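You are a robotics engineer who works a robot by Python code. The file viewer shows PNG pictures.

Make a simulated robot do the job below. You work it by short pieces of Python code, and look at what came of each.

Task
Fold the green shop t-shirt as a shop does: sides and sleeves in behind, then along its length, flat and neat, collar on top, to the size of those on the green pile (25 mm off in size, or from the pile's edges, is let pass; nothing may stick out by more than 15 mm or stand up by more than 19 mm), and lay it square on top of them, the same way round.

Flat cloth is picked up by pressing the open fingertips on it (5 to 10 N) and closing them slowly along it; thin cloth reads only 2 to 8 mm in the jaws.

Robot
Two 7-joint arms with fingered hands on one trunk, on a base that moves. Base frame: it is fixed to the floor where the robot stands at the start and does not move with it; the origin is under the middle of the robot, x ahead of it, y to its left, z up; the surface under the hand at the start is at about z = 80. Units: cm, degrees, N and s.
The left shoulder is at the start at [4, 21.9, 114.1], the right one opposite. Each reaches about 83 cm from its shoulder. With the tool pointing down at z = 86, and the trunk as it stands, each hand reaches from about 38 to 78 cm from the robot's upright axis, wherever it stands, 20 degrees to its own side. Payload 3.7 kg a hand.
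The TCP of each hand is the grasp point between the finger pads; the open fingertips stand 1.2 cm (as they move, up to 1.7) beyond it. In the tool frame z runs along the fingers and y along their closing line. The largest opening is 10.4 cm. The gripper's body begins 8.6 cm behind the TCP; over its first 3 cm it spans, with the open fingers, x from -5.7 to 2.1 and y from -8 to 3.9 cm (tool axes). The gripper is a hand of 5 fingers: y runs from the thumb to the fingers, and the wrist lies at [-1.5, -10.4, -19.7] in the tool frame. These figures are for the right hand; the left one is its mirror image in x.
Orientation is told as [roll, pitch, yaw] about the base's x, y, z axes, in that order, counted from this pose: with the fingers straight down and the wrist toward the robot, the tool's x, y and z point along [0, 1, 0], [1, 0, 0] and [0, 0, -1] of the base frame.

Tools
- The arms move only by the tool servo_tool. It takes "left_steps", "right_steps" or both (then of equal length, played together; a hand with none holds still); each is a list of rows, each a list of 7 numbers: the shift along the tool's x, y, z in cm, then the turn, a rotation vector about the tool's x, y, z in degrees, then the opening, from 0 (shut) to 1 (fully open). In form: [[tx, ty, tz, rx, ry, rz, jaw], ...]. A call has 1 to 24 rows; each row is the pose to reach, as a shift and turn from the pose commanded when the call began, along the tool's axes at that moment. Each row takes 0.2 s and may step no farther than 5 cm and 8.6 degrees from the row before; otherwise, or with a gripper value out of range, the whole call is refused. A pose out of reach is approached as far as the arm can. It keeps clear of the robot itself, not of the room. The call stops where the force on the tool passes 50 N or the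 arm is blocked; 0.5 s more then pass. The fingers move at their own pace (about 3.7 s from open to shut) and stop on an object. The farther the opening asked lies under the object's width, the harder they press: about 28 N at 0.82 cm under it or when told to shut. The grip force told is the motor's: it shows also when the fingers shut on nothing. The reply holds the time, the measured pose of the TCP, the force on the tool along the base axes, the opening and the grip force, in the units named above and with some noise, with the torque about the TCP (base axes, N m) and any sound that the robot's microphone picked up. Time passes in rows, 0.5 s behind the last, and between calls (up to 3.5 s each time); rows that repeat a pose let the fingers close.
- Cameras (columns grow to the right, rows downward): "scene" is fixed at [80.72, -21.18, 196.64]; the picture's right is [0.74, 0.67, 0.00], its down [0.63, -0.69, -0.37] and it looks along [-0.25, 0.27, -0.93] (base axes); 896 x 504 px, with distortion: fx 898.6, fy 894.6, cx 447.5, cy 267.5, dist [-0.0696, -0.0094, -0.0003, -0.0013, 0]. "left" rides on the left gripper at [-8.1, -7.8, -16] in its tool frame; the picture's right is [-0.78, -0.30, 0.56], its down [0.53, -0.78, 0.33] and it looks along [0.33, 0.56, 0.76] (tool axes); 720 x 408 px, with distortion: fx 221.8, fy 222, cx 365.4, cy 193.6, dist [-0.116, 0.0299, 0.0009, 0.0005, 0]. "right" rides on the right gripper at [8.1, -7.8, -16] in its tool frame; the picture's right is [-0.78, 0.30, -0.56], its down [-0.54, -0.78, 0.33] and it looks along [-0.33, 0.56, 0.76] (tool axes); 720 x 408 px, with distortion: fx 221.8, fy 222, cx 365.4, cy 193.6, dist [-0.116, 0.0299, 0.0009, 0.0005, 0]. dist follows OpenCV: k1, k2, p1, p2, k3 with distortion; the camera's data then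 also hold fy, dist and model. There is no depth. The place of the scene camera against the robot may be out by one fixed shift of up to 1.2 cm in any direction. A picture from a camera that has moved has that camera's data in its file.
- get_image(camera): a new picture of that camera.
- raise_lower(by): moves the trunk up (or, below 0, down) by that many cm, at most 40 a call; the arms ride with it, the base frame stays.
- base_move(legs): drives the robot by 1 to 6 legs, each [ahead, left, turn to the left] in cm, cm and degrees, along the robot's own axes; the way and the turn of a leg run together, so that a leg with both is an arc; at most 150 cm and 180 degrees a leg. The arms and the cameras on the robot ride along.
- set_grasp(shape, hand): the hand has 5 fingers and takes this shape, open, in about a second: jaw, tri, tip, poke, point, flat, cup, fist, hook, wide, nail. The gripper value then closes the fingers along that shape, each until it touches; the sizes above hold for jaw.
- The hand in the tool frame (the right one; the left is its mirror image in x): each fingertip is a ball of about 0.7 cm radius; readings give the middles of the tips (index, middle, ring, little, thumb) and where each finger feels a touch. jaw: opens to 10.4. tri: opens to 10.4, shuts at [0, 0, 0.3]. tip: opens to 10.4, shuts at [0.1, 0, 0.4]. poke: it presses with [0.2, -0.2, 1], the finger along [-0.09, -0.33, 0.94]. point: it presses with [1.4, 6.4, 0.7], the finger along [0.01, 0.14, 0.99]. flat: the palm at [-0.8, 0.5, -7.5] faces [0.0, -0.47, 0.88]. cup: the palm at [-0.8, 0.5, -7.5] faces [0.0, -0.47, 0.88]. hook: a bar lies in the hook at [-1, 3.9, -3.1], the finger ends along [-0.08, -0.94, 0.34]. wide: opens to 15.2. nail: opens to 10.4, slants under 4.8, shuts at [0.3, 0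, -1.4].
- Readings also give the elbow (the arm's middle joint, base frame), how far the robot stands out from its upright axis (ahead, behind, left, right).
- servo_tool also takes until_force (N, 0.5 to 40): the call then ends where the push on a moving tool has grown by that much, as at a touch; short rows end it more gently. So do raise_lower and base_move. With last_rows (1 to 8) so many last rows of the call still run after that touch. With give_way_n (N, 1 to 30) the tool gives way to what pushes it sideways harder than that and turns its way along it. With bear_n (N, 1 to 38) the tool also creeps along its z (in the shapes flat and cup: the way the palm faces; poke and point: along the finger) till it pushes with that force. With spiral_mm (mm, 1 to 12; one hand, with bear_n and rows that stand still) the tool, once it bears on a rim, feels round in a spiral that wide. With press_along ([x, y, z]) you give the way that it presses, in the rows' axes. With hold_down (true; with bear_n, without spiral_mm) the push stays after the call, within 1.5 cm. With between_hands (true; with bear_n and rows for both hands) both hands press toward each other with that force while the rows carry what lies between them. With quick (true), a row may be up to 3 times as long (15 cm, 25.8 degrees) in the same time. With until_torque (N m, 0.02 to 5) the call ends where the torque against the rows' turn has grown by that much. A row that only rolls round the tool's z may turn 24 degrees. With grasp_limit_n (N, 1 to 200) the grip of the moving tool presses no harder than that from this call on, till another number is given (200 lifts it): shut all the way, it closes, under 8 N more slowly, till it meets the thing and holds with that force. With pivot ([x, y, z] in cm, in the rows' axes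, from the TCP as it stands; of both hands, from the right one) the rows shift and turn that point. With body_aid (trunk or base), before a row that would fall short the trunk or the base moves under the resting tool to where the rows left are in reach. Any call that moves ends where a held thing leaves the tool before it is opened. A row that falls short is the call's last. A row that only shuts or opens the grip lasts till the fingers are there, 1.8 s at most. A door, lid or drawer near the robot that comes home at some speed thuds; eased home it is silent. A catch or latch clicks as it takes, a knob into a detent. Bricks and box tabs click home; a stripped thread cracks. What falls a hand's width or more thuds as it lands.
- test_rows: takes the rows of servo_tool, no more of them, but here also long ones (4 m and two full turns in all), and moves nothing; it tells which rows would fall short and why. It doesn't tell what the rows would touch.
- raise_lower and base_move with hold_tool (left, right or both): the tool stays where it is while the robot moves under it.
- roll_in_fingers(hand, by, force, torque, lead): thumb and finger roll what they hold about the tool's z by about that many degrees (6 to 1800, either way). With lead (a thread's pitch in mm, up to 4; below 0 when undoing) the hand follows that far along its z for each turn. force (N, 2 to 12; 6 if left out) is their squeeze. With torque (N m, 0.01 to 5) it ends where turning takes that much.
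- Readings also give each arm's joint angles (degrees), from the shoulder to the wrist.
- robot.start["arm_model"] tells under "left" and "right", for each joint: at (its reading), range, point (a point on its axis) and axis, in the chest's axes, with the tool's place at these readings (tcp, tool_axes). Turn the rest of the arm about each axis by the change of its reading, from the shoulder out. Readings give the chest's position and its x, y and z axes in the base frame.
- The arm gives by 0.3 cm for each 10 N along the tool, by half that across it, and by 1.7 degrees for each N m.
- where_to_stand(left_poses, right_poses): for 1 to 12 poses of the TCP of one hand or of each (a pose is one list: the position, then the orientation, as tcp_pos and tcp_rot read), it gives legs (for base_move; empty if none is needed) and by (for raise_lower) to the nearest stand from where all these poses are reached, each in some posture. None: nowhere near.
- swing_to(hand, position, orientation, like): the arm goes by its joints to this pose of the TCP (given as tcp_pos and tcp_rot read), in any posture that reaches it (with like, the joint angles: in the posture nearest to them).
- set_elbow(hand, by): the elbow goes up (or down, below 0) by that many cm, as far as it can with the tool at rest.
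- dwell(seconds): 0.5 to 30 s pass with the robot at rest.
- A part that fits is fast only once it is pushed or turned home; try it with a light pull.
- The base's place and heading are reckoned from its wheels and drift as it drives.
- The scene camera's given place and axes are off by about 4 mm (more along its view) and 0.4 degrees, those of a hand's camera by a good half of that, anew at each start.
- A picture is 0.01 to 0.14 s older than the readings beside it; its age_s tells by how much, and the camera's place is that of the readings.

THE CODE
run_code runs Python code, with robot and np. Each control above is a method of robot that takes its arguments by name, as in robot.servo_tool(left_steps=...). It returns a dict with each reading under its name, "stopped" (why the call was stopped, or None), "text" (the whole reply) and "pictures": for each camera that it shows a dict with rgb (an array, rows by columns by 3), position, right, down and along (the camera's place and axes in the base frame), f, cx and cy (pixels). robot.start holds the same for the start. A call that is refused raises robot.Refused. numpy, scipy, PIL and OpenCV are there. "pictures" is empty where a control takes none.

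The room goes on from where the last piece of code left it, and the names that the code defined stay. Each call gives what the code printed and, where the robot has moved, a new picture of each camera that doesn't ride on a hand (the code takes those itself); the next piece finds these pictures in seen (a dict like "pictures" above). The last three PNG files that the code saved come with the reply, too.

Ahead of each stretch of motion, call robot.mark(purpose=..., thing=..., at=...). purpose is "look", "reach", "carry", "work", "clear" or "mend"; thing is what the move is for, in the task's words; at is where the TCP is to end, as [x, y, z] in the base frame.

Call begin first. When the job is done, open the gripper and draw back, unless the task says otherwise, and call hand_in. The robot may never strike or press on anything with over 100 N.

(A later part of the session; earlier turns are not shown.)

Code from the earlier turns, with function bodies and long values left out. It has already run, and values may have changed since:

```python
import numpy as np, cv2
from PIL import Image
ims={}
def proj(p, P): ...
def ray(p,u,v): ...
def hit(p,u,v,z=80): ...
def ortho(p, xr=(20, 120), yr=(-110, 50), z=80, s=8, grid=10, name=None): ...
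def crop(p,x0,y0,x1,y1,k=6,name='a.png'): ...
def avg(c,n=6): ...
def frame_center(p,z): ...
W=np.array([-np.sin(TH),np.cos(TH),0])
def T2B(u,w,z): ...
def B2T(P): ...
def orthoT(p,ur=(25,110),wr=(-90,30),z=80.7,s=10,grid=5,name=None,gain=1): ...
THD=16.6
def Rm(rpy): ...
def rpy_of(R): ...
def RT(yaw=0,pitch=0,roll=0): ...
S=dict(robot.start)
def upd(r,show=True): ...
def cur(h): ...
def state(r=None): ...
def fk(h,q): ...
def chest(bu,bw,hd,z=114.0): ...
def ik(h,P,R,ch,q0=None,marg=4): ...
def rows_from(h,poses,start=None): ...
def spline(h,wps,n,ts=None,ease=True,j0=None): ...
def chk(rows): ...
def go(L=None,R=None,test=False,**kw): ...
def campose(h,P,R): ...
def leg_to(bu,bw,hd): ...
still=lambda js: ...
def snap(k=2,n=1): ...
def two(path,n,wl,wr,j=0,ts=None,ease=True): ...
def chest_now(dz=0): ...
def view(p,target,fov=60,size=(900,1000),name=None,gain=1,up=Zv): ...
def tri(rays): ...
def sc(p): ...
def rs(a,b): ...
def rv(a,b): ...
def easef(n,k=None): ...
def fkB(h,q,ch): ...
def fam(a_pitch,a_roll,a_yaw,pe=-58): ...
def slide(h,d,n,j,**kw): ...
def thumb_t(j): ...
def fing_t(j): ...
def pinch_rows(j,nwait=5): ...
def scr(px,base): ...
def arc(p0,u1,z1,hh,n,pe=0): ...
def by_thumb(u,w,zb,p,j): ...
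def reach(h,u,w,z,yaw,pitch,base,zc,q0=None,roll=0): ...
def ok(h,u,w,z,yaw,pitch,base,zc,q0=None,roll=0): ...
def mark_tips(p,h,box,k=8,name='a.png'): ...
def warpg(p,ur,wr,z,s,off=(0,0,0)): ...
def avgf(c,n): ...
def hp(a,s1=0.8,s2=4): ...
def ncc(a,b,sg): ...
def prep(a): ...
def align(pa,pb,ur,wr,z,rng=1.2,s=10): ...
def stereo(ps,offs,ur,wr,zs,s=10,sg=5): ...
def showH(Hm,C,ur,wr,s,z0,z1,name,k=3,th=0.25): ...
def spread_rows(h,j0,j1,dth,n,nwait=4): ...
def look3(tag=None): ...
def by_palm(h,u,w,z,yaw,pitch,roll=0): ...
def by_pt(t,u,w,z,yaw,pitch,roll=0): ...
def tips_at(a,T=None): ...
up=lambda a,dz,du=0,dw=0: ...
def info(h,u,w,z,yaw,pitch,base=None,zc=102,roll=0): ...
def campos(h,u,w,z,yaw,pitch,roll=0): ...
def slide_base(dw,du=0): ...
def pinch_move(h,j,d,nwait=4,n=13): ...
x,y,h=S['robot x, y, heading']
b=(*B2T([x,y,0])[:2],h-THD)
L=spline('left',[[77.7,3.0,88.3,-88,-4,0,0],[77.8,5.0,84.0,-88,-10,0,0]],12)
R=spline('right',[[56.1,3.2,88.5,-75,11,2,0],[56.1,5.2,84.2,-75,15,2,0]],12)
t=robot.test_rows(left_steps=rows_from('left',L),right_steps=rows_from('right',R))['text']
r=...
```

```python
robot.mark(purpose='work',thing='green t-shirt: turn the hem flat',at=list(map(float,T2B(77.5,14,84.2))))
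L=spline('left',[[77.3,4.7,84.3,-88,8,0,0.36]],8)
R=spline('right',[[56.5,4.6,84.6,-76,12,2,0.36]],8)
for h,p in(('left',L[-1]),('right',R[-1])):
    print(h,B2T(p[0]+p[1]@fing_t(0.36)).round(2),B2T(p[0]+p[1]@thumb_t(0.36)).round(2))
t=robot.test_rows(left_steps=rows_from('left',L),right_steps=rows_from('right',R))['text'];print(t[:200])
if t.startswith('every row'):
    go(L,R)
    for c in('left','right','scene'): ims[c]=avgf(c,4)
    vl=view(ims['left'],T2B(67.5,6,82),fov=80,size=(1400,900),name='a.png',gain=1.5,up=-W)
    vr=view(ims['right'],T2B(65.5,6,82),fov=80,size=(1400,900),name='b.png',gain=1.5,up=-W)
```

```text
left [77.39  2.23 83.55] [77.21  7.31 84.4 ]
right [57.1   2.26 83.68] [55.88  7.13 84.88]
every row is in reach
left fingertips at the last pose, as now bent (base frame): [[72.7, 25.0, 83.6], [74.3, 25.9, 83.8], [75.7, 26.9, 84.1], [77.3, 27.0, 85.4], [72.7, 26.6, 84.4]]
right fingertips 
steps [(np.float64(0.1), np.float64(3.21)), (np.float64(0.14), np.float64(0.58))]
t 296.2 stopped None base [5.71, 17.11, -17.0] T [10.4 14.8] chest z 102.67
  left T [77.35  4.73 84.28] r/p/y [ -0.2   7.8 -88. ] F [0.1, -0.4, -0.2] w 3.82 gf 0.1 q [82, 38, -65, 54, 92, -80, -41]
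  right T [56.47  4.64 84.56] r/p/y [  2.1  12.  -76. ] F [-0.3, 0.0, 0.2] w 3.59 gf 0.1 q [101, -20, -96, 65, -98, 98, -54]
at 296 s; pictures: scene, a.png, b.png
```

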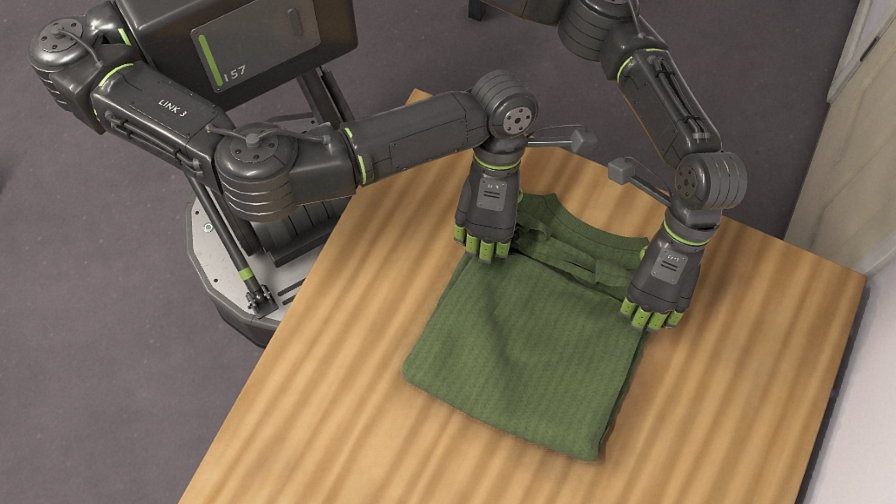

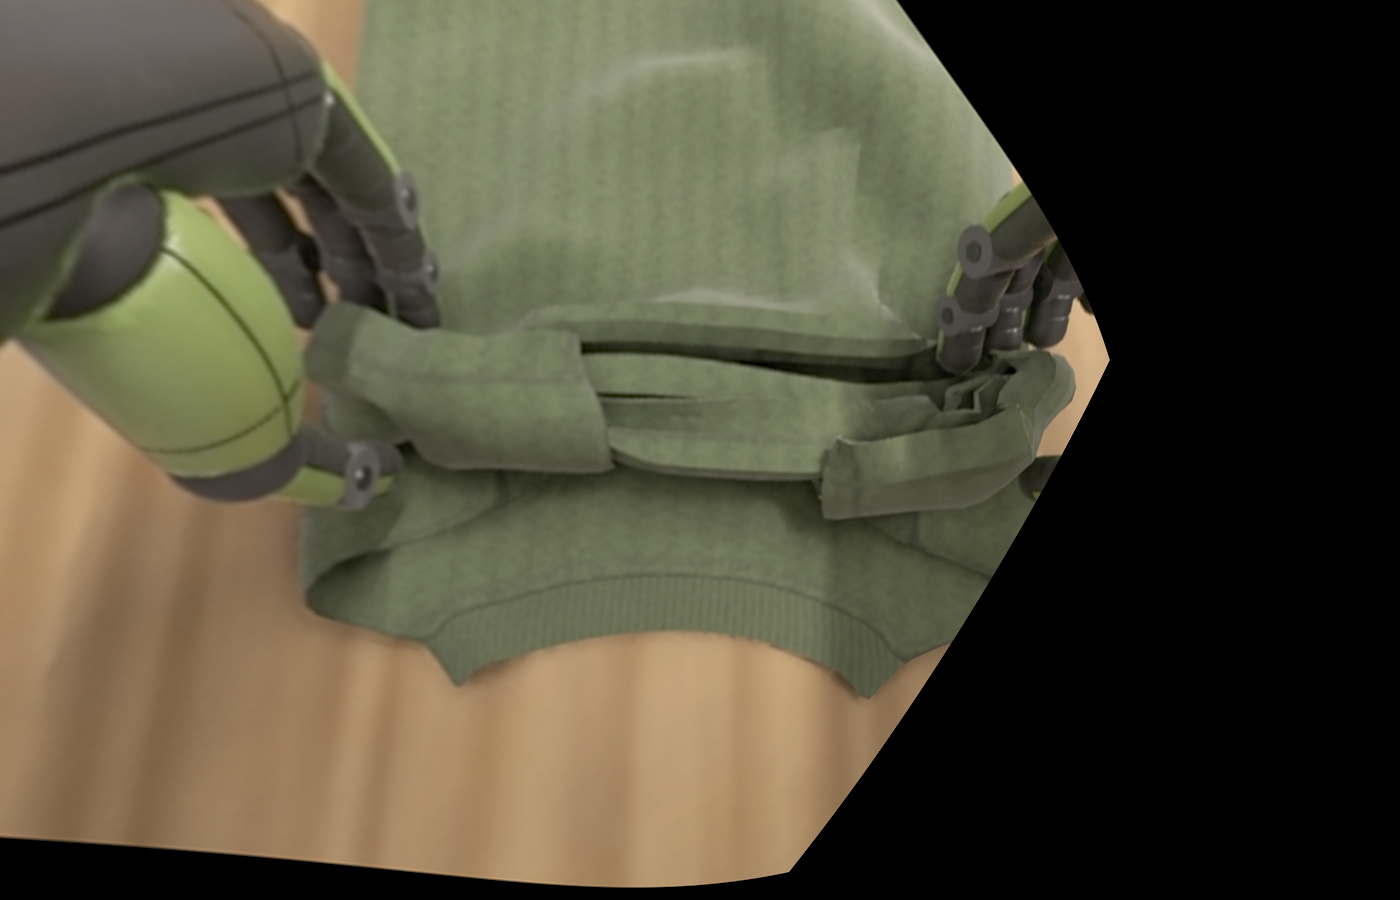

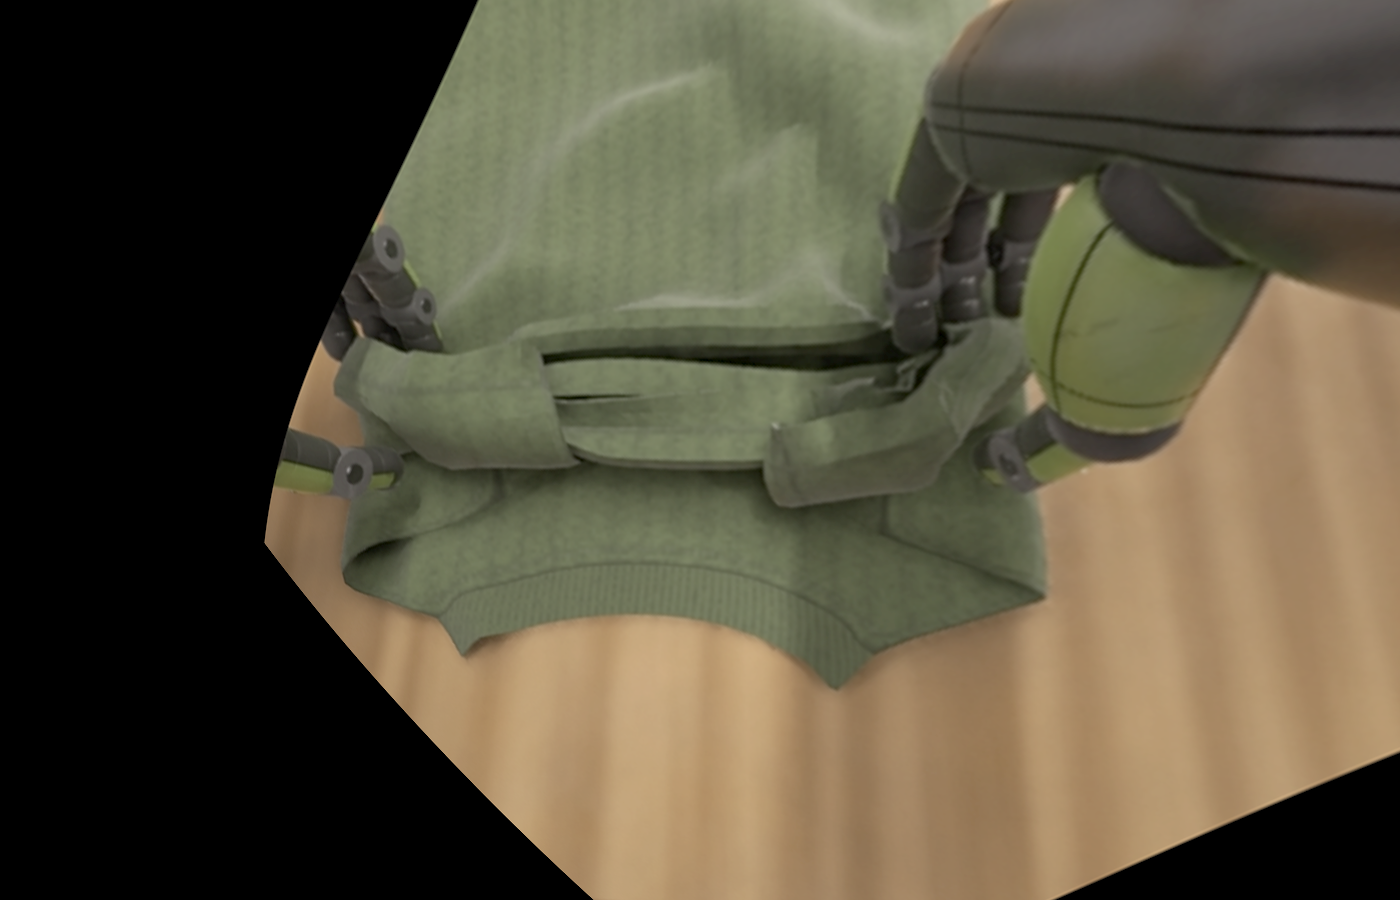

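```python
import inspect
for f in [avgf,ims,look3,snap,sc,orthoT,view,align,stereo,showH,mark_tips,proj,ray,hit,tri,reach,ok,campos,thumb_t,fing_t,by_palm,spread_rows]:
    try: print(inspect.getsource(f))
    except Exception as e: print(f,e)
state()
look3()
```

```text
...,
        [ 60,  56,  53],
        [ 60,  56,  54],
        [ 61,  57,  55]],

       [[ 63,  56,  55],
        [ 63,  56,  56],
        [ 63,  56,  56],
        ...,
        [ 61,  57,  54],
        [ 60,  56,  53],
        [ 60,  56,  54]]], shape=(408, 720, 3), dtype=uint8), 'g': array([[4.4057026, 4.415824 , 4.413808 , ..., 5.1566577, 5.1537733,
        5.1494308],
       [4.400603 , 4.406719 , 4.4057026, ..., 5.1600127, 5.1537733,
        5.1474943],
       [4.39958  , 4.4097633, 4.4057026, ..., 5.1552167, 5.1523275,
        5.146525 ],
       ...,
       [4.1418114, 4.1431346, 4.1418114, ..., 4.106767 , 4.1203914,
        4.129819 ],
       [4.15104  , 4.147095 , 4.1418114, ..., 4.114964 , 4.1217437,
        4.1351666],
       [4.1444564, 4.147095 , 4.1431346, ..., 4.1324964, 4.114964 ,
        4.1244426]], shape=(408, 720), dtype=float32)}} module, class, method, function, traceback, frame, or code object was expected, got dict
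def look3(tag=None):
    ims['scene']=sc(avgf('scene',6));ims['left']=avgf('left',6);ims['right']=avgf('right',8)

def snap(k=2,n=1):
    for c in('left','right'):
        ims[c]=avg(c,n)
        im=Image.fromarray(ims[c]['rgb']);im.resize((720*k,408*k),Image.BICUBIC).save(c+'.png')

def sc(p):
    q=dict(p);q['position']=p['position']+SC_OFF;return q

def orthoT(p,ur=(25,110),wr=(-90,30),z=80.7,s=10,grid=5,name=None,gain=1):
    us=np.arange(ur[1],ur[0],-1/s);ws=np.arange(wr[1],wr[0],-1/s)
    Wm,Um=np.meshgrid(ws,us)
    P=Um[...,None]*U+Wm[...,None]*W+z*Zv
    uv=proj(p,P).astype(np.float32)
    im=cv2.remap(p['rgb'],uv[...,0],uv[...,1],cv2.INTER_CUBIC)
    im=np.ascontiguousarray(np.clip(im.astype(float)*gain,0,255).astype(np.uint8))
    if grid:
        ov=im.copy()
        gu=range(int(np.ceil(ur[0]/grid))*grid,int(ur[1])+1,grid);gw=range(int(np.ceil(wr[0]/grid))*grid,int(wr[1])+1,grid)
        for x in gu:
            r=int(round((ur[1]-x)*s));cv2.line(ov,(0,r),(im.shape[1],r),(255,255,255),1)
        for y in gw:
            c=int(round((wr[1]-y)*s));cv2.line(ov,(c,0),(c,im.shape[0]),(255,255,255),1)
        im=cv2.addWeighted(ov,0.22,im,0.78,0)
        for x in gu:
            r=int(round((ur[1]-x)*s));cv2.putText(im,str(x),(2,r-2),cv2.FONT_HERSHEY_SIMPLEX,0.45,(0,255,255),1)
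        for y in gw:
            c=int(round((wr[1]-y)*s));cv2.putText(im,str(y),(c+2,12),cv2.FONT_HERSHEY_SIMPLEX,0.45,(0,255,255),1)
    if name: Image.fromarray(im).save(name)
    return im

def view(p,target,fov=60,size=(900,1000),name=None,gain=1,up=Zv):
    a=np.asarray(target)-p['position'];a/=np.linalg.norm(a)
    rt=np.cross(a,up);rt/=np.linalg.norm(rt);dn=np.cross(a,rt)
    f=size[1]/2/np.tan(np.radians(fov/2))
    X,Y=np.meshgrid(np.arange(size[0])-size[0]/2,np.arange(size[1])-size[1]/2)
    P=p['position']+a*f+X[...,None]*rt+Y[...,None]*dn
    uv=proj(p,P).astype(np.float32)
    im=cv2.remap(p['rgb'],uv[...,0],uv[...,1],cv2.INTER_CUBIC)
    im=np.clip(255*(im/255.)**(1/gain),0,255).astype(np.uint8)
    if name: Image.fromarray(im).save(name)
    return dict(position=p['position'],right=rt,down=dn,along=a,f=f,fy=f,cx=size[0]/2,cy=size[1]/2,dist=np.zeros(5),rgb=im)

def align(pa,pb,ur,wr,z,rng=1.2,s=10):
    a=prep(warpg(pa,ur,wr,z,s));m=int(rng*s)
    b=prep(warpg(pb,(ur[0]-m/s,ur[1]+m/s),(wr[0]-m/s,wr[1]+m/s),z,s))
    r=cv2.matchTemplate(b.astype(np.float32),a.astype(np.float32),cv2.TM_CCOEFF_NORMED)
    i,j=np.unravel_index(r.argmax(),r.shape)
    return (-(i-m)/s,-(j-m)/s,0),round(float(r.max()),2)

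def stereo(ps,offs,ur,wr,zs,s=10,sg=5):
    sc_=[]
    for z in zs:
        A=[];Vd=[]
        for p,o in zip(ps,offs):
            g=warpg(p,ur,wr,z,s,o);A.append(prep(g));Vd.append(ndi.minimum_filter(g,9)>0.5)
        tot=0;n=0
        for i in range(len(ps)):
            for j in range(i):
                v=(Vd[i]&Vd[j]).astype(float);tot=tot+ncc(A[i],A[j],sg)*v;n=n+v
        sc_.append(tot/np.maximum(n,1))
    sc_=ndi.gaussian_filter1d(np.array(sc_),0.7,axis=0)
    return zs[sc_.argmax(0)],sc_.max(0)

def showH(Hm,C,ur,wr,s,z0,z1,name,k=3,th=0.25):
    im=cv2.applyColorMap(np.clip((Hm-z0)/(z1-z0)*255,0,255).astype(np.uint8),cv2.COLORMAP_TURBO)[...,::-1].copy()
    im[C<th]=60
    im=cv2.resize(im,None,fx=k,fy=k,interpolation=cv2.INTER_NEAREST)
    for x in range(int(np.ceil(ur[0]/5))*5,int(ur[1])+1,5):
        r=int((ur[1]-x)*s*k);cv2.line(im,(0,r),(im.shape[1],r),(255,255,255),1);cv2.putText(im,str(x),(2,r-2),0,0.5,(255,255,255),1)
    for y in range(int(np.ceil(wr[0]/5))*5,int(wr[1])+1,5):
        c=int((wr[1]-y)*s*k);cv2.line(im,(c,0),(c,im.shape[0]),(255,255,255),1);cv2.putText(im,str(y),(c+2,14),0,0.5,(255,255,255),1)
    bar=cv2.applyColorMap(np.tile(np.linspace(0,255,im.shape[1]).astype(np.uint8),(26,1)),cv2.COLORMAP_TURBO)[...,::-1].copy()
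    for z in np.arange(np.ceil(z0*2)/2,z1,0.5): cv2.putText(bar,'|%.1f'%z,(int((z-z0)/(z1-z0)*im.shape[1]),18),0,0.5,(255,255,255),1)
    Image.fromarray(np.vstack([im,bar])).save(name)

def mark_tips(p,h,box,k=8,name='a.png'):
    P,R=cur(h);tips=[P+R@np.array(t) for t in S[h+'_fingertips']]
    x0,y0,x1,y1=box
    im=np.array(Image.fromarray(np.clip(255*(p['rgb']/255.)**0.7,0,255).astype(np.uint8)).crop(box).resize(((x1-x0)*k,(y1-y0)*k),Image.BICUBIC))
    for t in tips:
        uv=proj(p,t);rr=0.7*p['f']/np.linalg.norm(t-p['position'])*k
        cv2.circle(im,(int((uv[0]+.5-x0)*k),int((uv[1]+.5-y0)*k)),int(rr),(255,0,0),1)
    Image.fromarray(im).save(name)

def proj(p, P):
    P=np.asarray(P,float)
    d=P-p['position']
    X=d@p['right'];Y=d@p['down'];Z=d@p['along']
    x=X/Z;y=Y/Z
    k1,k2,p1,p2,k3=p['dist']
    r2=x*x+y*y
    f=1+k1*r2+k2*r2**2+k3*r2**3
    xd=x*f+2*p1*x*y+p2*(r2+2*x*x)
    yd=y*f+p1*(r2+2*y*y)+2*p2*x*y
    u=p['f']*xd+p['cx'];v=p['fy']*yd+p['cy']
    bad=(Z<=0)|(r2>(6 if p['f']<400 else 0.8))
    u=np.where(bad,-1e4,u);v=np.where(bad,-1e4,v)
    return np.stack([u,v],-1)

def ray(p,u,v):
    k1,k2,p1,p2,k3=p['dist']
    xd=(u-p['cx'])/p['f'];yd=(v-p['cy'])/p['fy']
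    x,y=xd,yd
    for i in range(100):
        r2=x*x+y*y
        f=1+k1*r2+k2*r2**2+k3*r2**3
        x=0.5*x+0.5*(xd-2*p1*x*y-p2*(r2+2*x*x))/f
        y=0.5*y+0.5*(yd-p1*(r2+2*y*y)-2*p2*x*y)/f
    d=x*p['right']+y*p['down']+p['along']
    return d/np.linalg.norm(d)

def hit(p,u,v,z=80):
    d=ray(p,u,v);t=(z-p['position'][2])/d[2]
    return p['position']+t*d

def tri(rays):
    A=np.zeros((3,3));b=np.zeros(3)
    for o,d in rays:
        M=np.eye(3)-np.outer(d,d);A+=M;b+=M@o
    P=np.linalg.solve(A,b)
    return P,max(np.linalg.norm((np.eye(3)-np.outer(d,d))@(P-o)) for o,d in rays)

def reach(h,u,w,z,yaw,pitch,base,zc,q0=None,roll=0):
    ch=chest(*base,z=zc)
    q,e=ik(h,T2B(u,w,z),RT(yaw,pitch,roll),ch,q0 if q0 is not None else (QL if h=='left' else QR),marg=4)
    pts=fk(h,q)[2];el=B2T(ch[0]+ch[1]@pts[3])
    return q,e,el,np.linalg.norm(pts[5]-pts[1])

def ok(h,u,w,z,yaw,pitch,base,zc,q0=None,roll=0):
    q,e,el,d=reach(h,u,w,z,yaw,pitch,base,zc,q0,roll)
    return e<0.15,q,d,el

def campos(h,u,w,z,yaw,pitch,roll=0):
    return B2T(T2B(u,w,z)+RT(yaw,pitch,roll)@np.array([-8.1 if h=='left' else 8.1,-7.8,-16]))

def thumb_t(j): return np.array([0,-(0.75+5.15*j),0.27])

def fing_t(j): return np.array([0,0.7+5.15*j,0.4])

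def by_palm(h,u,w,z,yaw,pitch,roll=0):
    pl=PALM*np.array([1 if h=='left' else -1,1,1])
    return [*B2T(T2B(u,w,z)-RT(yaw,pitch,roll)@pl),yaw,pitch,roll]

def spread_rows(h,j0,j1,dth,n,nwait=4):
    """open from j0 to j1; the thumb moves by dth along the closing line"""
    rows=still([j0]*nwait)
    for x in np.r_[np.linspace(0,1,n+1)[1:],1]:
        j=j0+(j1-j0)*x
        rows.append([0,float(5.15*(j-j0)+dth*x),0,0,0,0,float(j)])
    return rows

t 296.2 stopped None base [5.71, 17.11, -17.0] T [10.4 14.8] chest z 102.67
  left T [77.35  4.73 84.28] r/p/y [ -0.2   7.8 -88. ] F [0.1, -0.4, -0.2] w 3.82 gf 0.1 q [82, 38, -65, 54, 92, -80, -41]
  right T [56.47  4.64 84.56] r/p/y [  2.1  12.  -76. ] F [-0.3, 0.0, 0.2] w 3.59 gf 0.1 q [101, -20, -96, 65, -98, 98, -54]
at 296 s; pictures: none, as the robot has not moved
```

```python
orthoT(ims['scene'],(45,90),(-25,28),z=82.5,s=18,name='a.png',gain=1.3)
for c in('left','right'):
    Image.fromarray(np.clip(255*(ims[c]['rgb']/255.)**0.75,0,255).astype(np.uint8)).resize((1440,816),Image.BICUBIC).save(c+'.png')
```

```text
at 296 s; pictures: a.png, left.png, right.png
```

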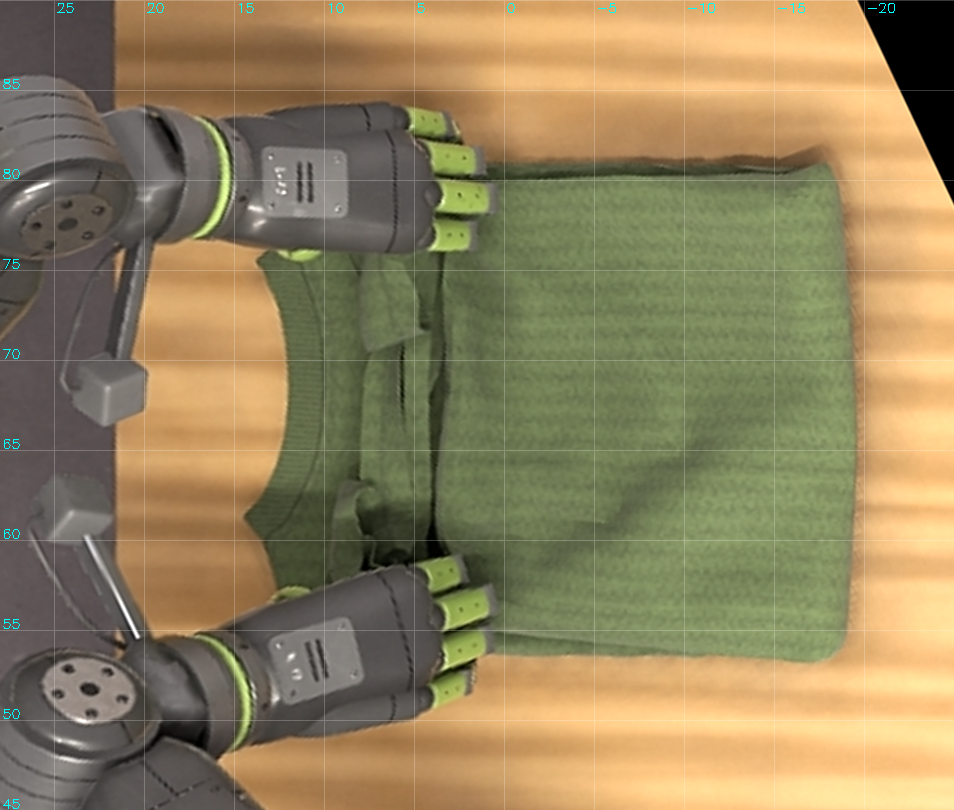

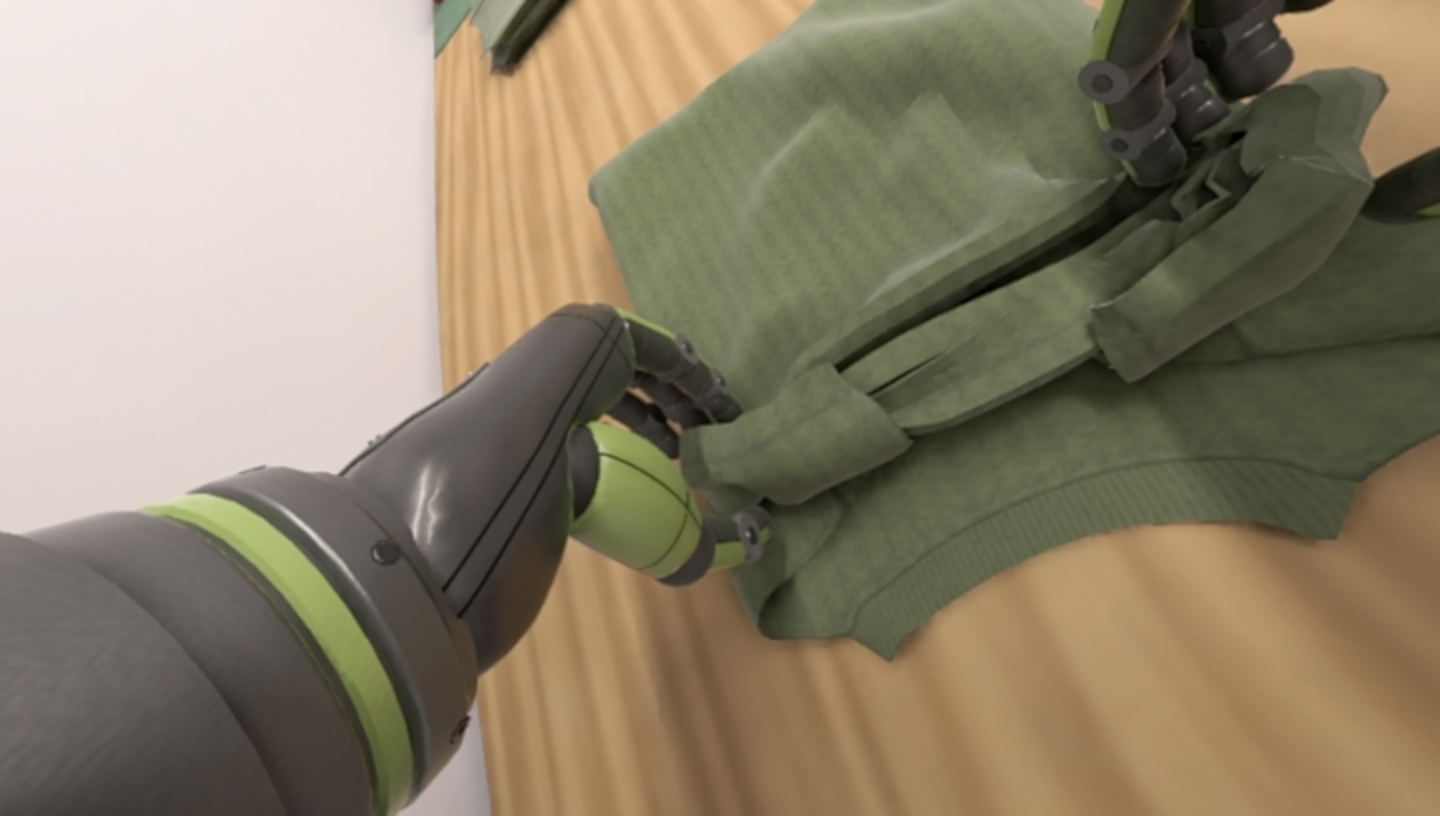

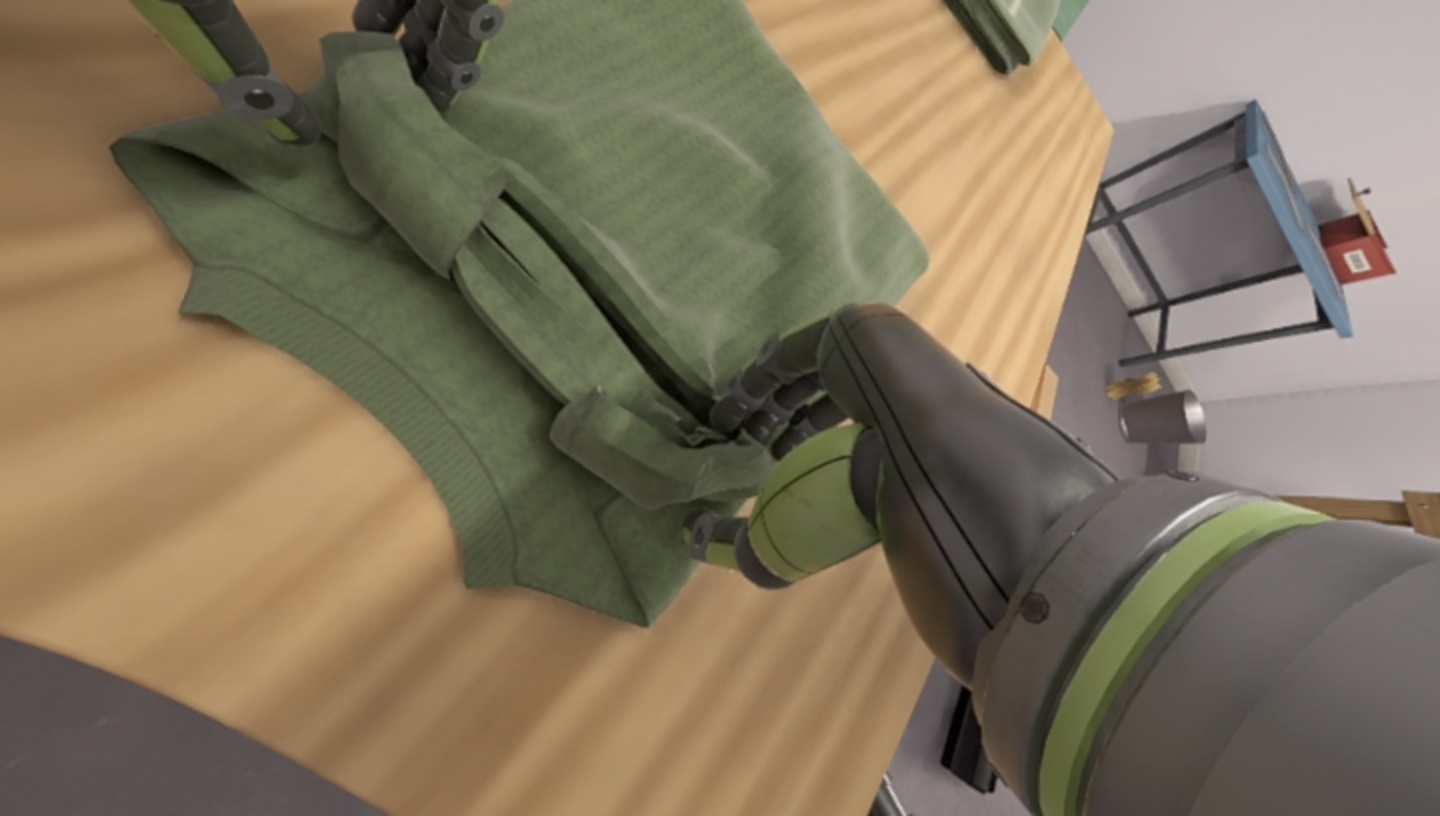

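```python
view(ims['left'],T2B(59,5,83),fov=45,size=(1200,900),name='a.png',gain=1.5)
view(ims['right'],T2B(75,5,83),fov=45,size=(1200,900),name='b.png',gain=1.5)
for h in('left','right'):
    P,R=cur(h);print(h,[B2T(P+R@np.array(t)).round(1).tolist() for t in S[h+'_fingertips']])
print(S.keys())
```

```text
left [[76.8, 2.1, 83.6], [78.5, 2.4, 83.5], [80.2, 2.3, 83.9], [81.8, 2.0, 85.1], [77.3, 7.4, 84.4]]
right [[57.6, 2.4, 83.6], [56.1, 2.0, 83.6], [54.3, 1.5, 84.0], [53.0, 0.7, 85.0], [55.9, 7.2, 84.8]]
dict_keys(['stopped', 'text', 't', 'left_tcp_pos', 'left_tcp_rot', 'left_force', 'left_torque', 'left_grip_width', 'left_grip_force', 'left_shape', 'left_fingertips', 'left_joint angles', 'left_elbow', 'right_tcp_pos', 'right_tcp_rot', 'right_force', 'right_torque', 'right_grip_width', 'right_grip_force', 'right_shape', 'right_fingertips', 'right_joint angles', 'right_elbow', 'trunk travel left (down, up)', 'robot x, y, heading', 'stands out', 'chest position', 'chest axes', 'pictures', 'arm_model', "left joints allow a turn about the tool's z of", "right joints allow a turn about the tool's z of", 'left_mean force', 'right_mean force', 'stopped in row 22 (right hand)', 'taken', 'left_touch', 'stopped in row 5 (right hand)', 'the left forearm leant on something, up to 19 N', 'stops so far', 'stopped in row 1 (left hand)', 'right_touch'])
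at 296 s; pictures: a.png, b.png
```

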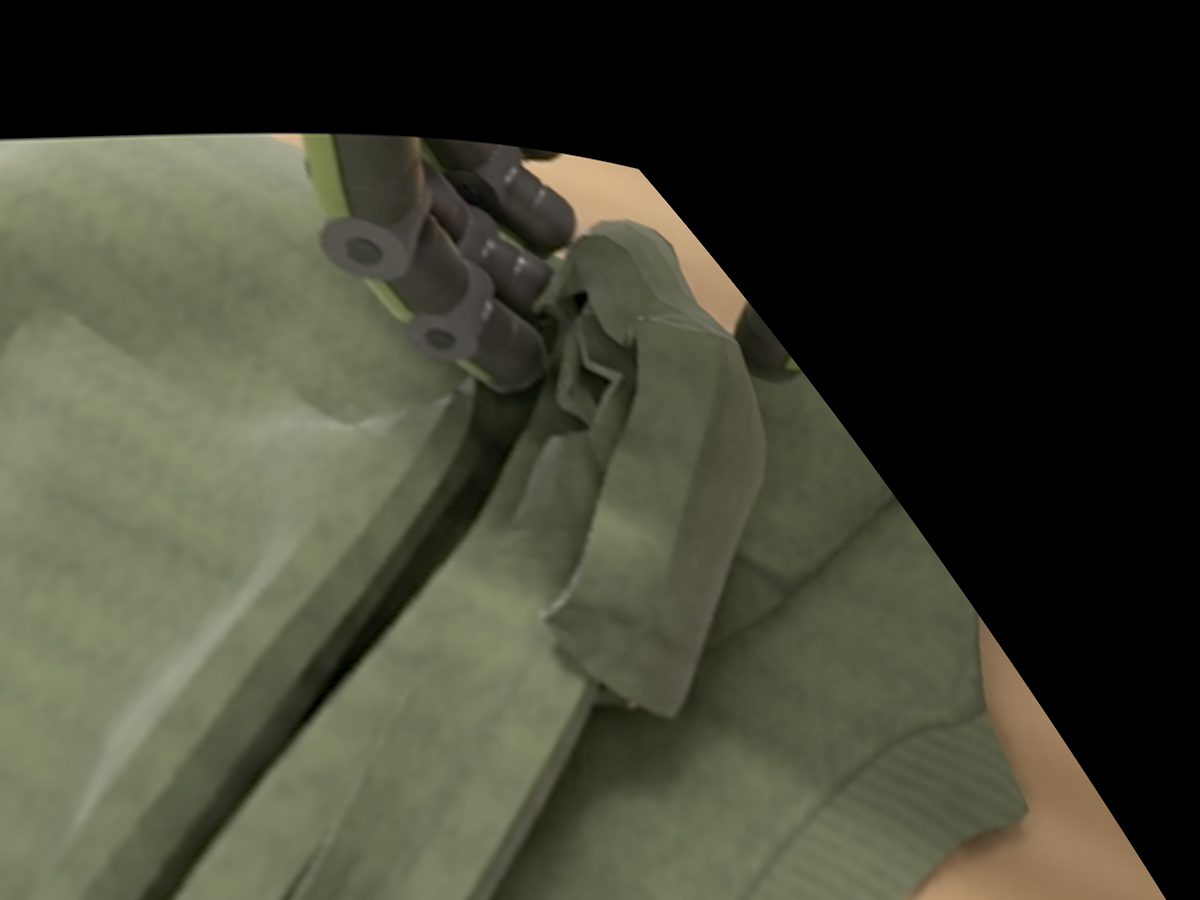

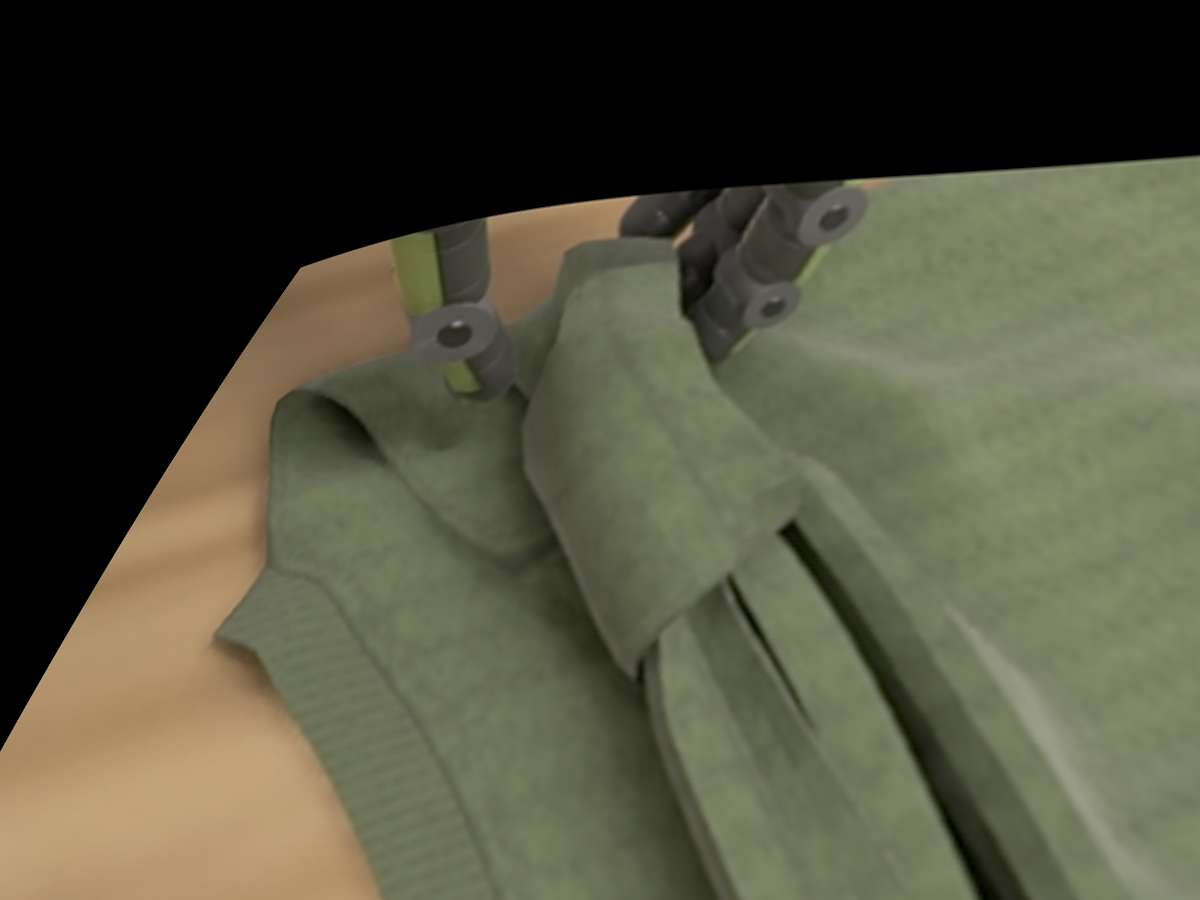

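```python
leg=slide_base(9);print(leg)
robot.mark(purpose='work',thing='green t-shirt: brush its hem flat',at=[float(x) for x in T2B(77.35,13.7,84.3)])
r=robot.base_move(legs=[leg]);upd(r)
look3()
orthoT(ims['scene'],(45,90),(-25,28),z=82.5,s=18,name='a.png',gain=1.3)
for c in('left','right'):
    Image.fromarray(np.clip(255*(ims[c]['rgb']/255.)**0.75,0,255).astype(np.uint8)).resize((1440,816),Image.BICUBIC).save(c+'.png')
```

```text
[-4.980523943190099, 7.496291166390895, 0.0]
t 301.8 stopped None base [3.14, 25.82, -17.0] T [10.4 23.8] chest z 102.67
  left T [77.55 13.81 84.26] r/p/y [ -0.2   8.  -88.1] F [0.4, -0.5, -0.3] w 3.85 gf 0.0 q [82, 38, -65, 54, 92, -80, -41]
  right T [56.7  13.69 84.55] r/p/y [  2.1  12.  -76. ] F [-0.4, -0.3, 0.4] w 3.61 gf 0.1 q [101, -20, -96, 65, -98, 98, -54]
at 302 s; pictures: scene, a.png, left.png, right.png
```

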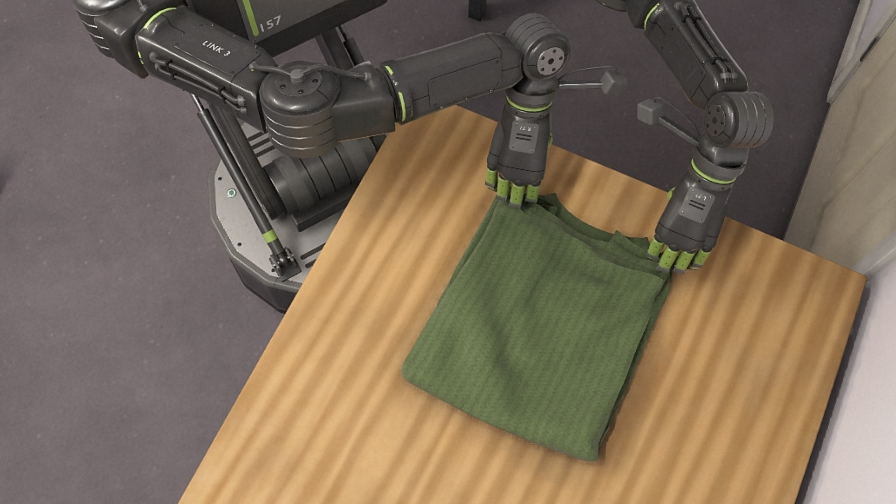

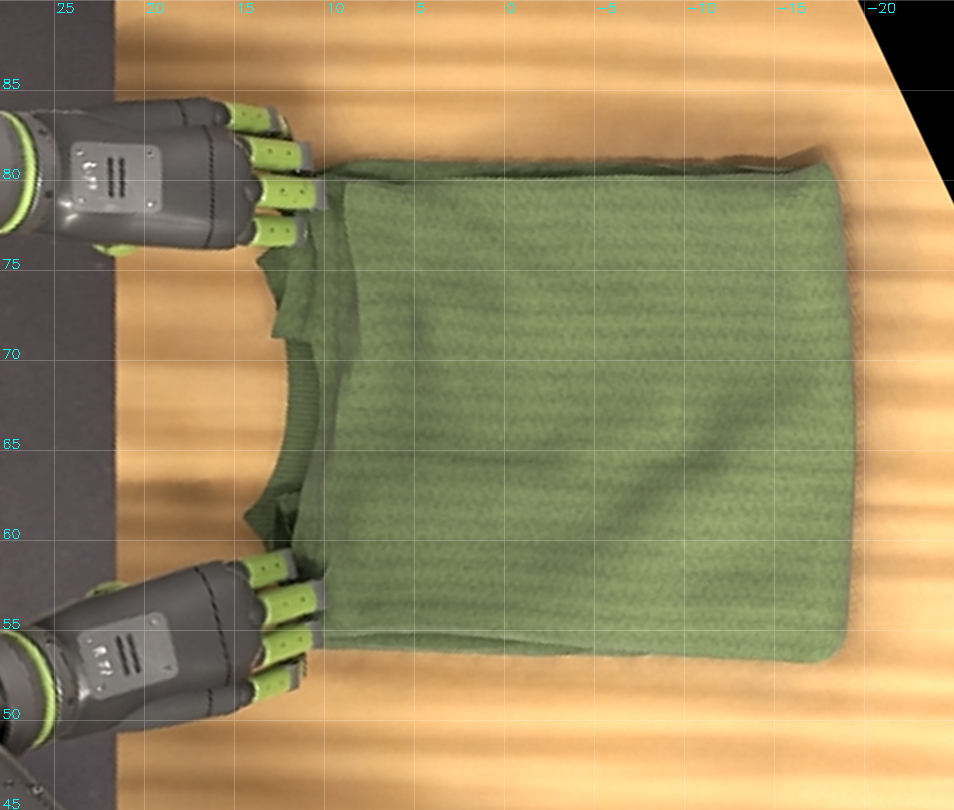

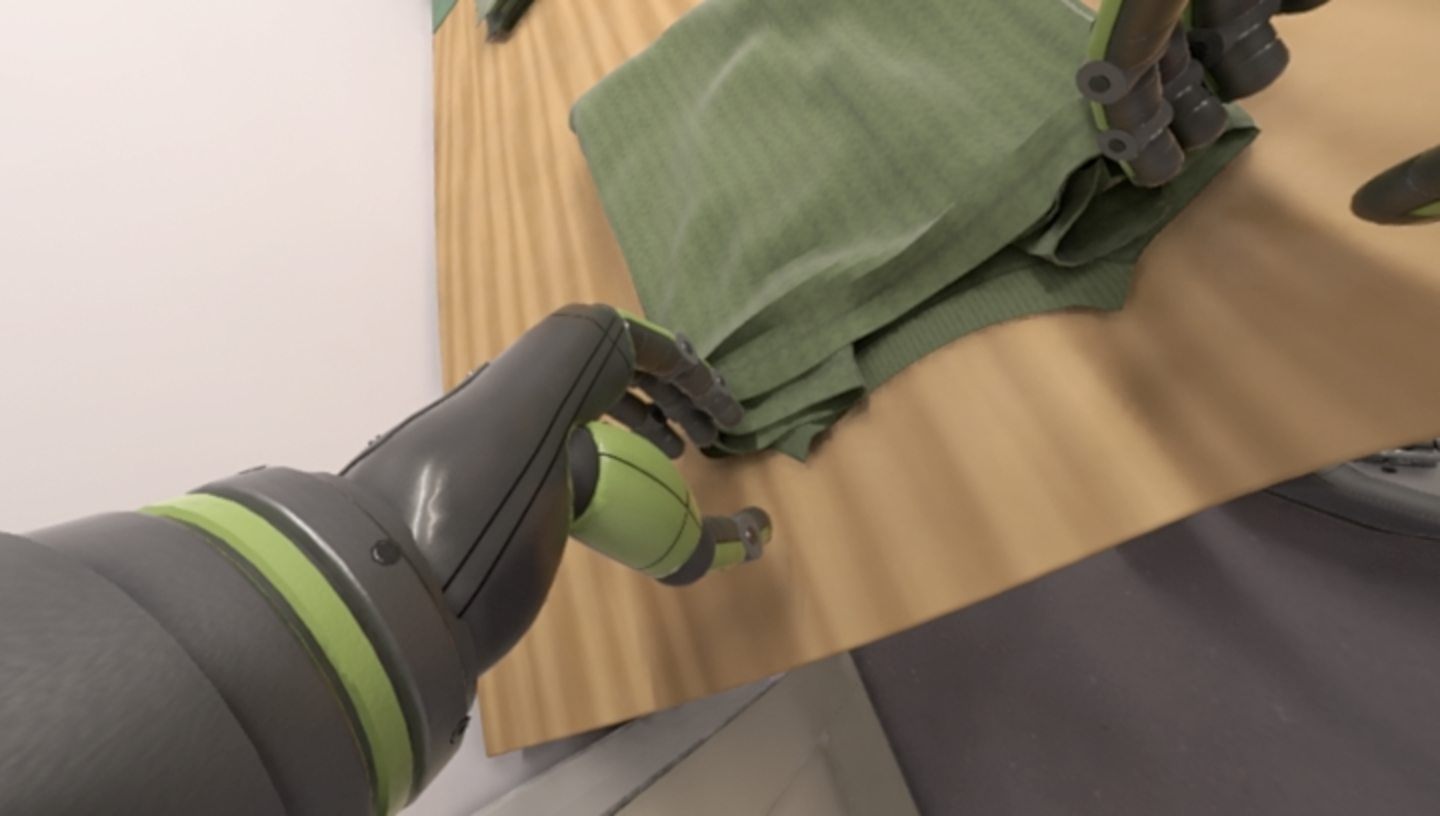

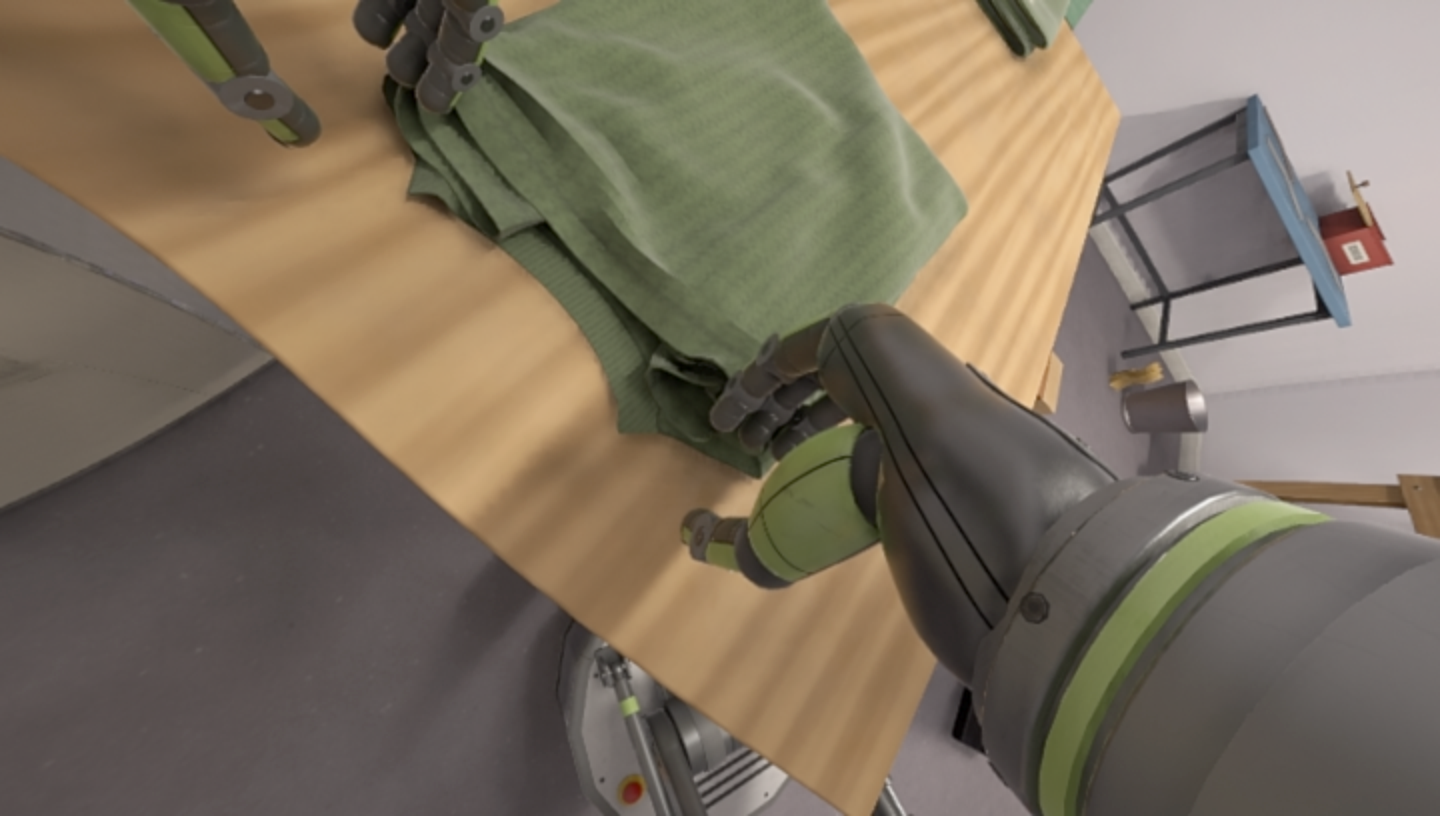

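```python
pl,pr,ps=ims['left'],ims['right'],ims['scene']
print('align L->scene on table',align(ps,pl,(84,96),(-15,10),80.3),align(ps,pr,(40,51),(-15,10),80.3),align(ps,pr,(60,75),(15,21),80.3),align(ps,pl,(60,75),(15,21),80.3))
print('on cloth',align(ps,pl,(60,76),(-12,6),82.6),align(ps,pr,(60,76),(-12,6),82.6))
view(pl,T2B(60,11,82.5),fov=40,size=(1200,800),name='a.png',gain=1.6)
view(pr,T2B(70,11,82.5),fov=60,size=(1200,800),name='b.png',gain=1.6)
print(B2T(pl['position']),B2T(pr['position']),B2T(ps['position']))
```

```text
align L->scene on table ((np.float64(0.8), np.float64(-1.2), 0), 0.3) ((np.float64(-0.6), np.float64(-1.2), 0), 0.24) ((np.float64(-0.4), np.float64(-1.0), 0), 0.88) ((np.float64(0.1), np.float64(-0.7), 0), 0.86)
on cloth ((np.float64(0.2), np.float64(-0.3), 0), 0.51) ((np.float64(-0.6), np.float64(-0.6), 0), 0.44)
[ 69.44496244  19.04409073 101.22      ] [ 62.87929595  19.45703575 102.09      ] [ 72.05206171 -42.76762037 196.64      ]
at 302 s; pictures: a.png, b.png
```

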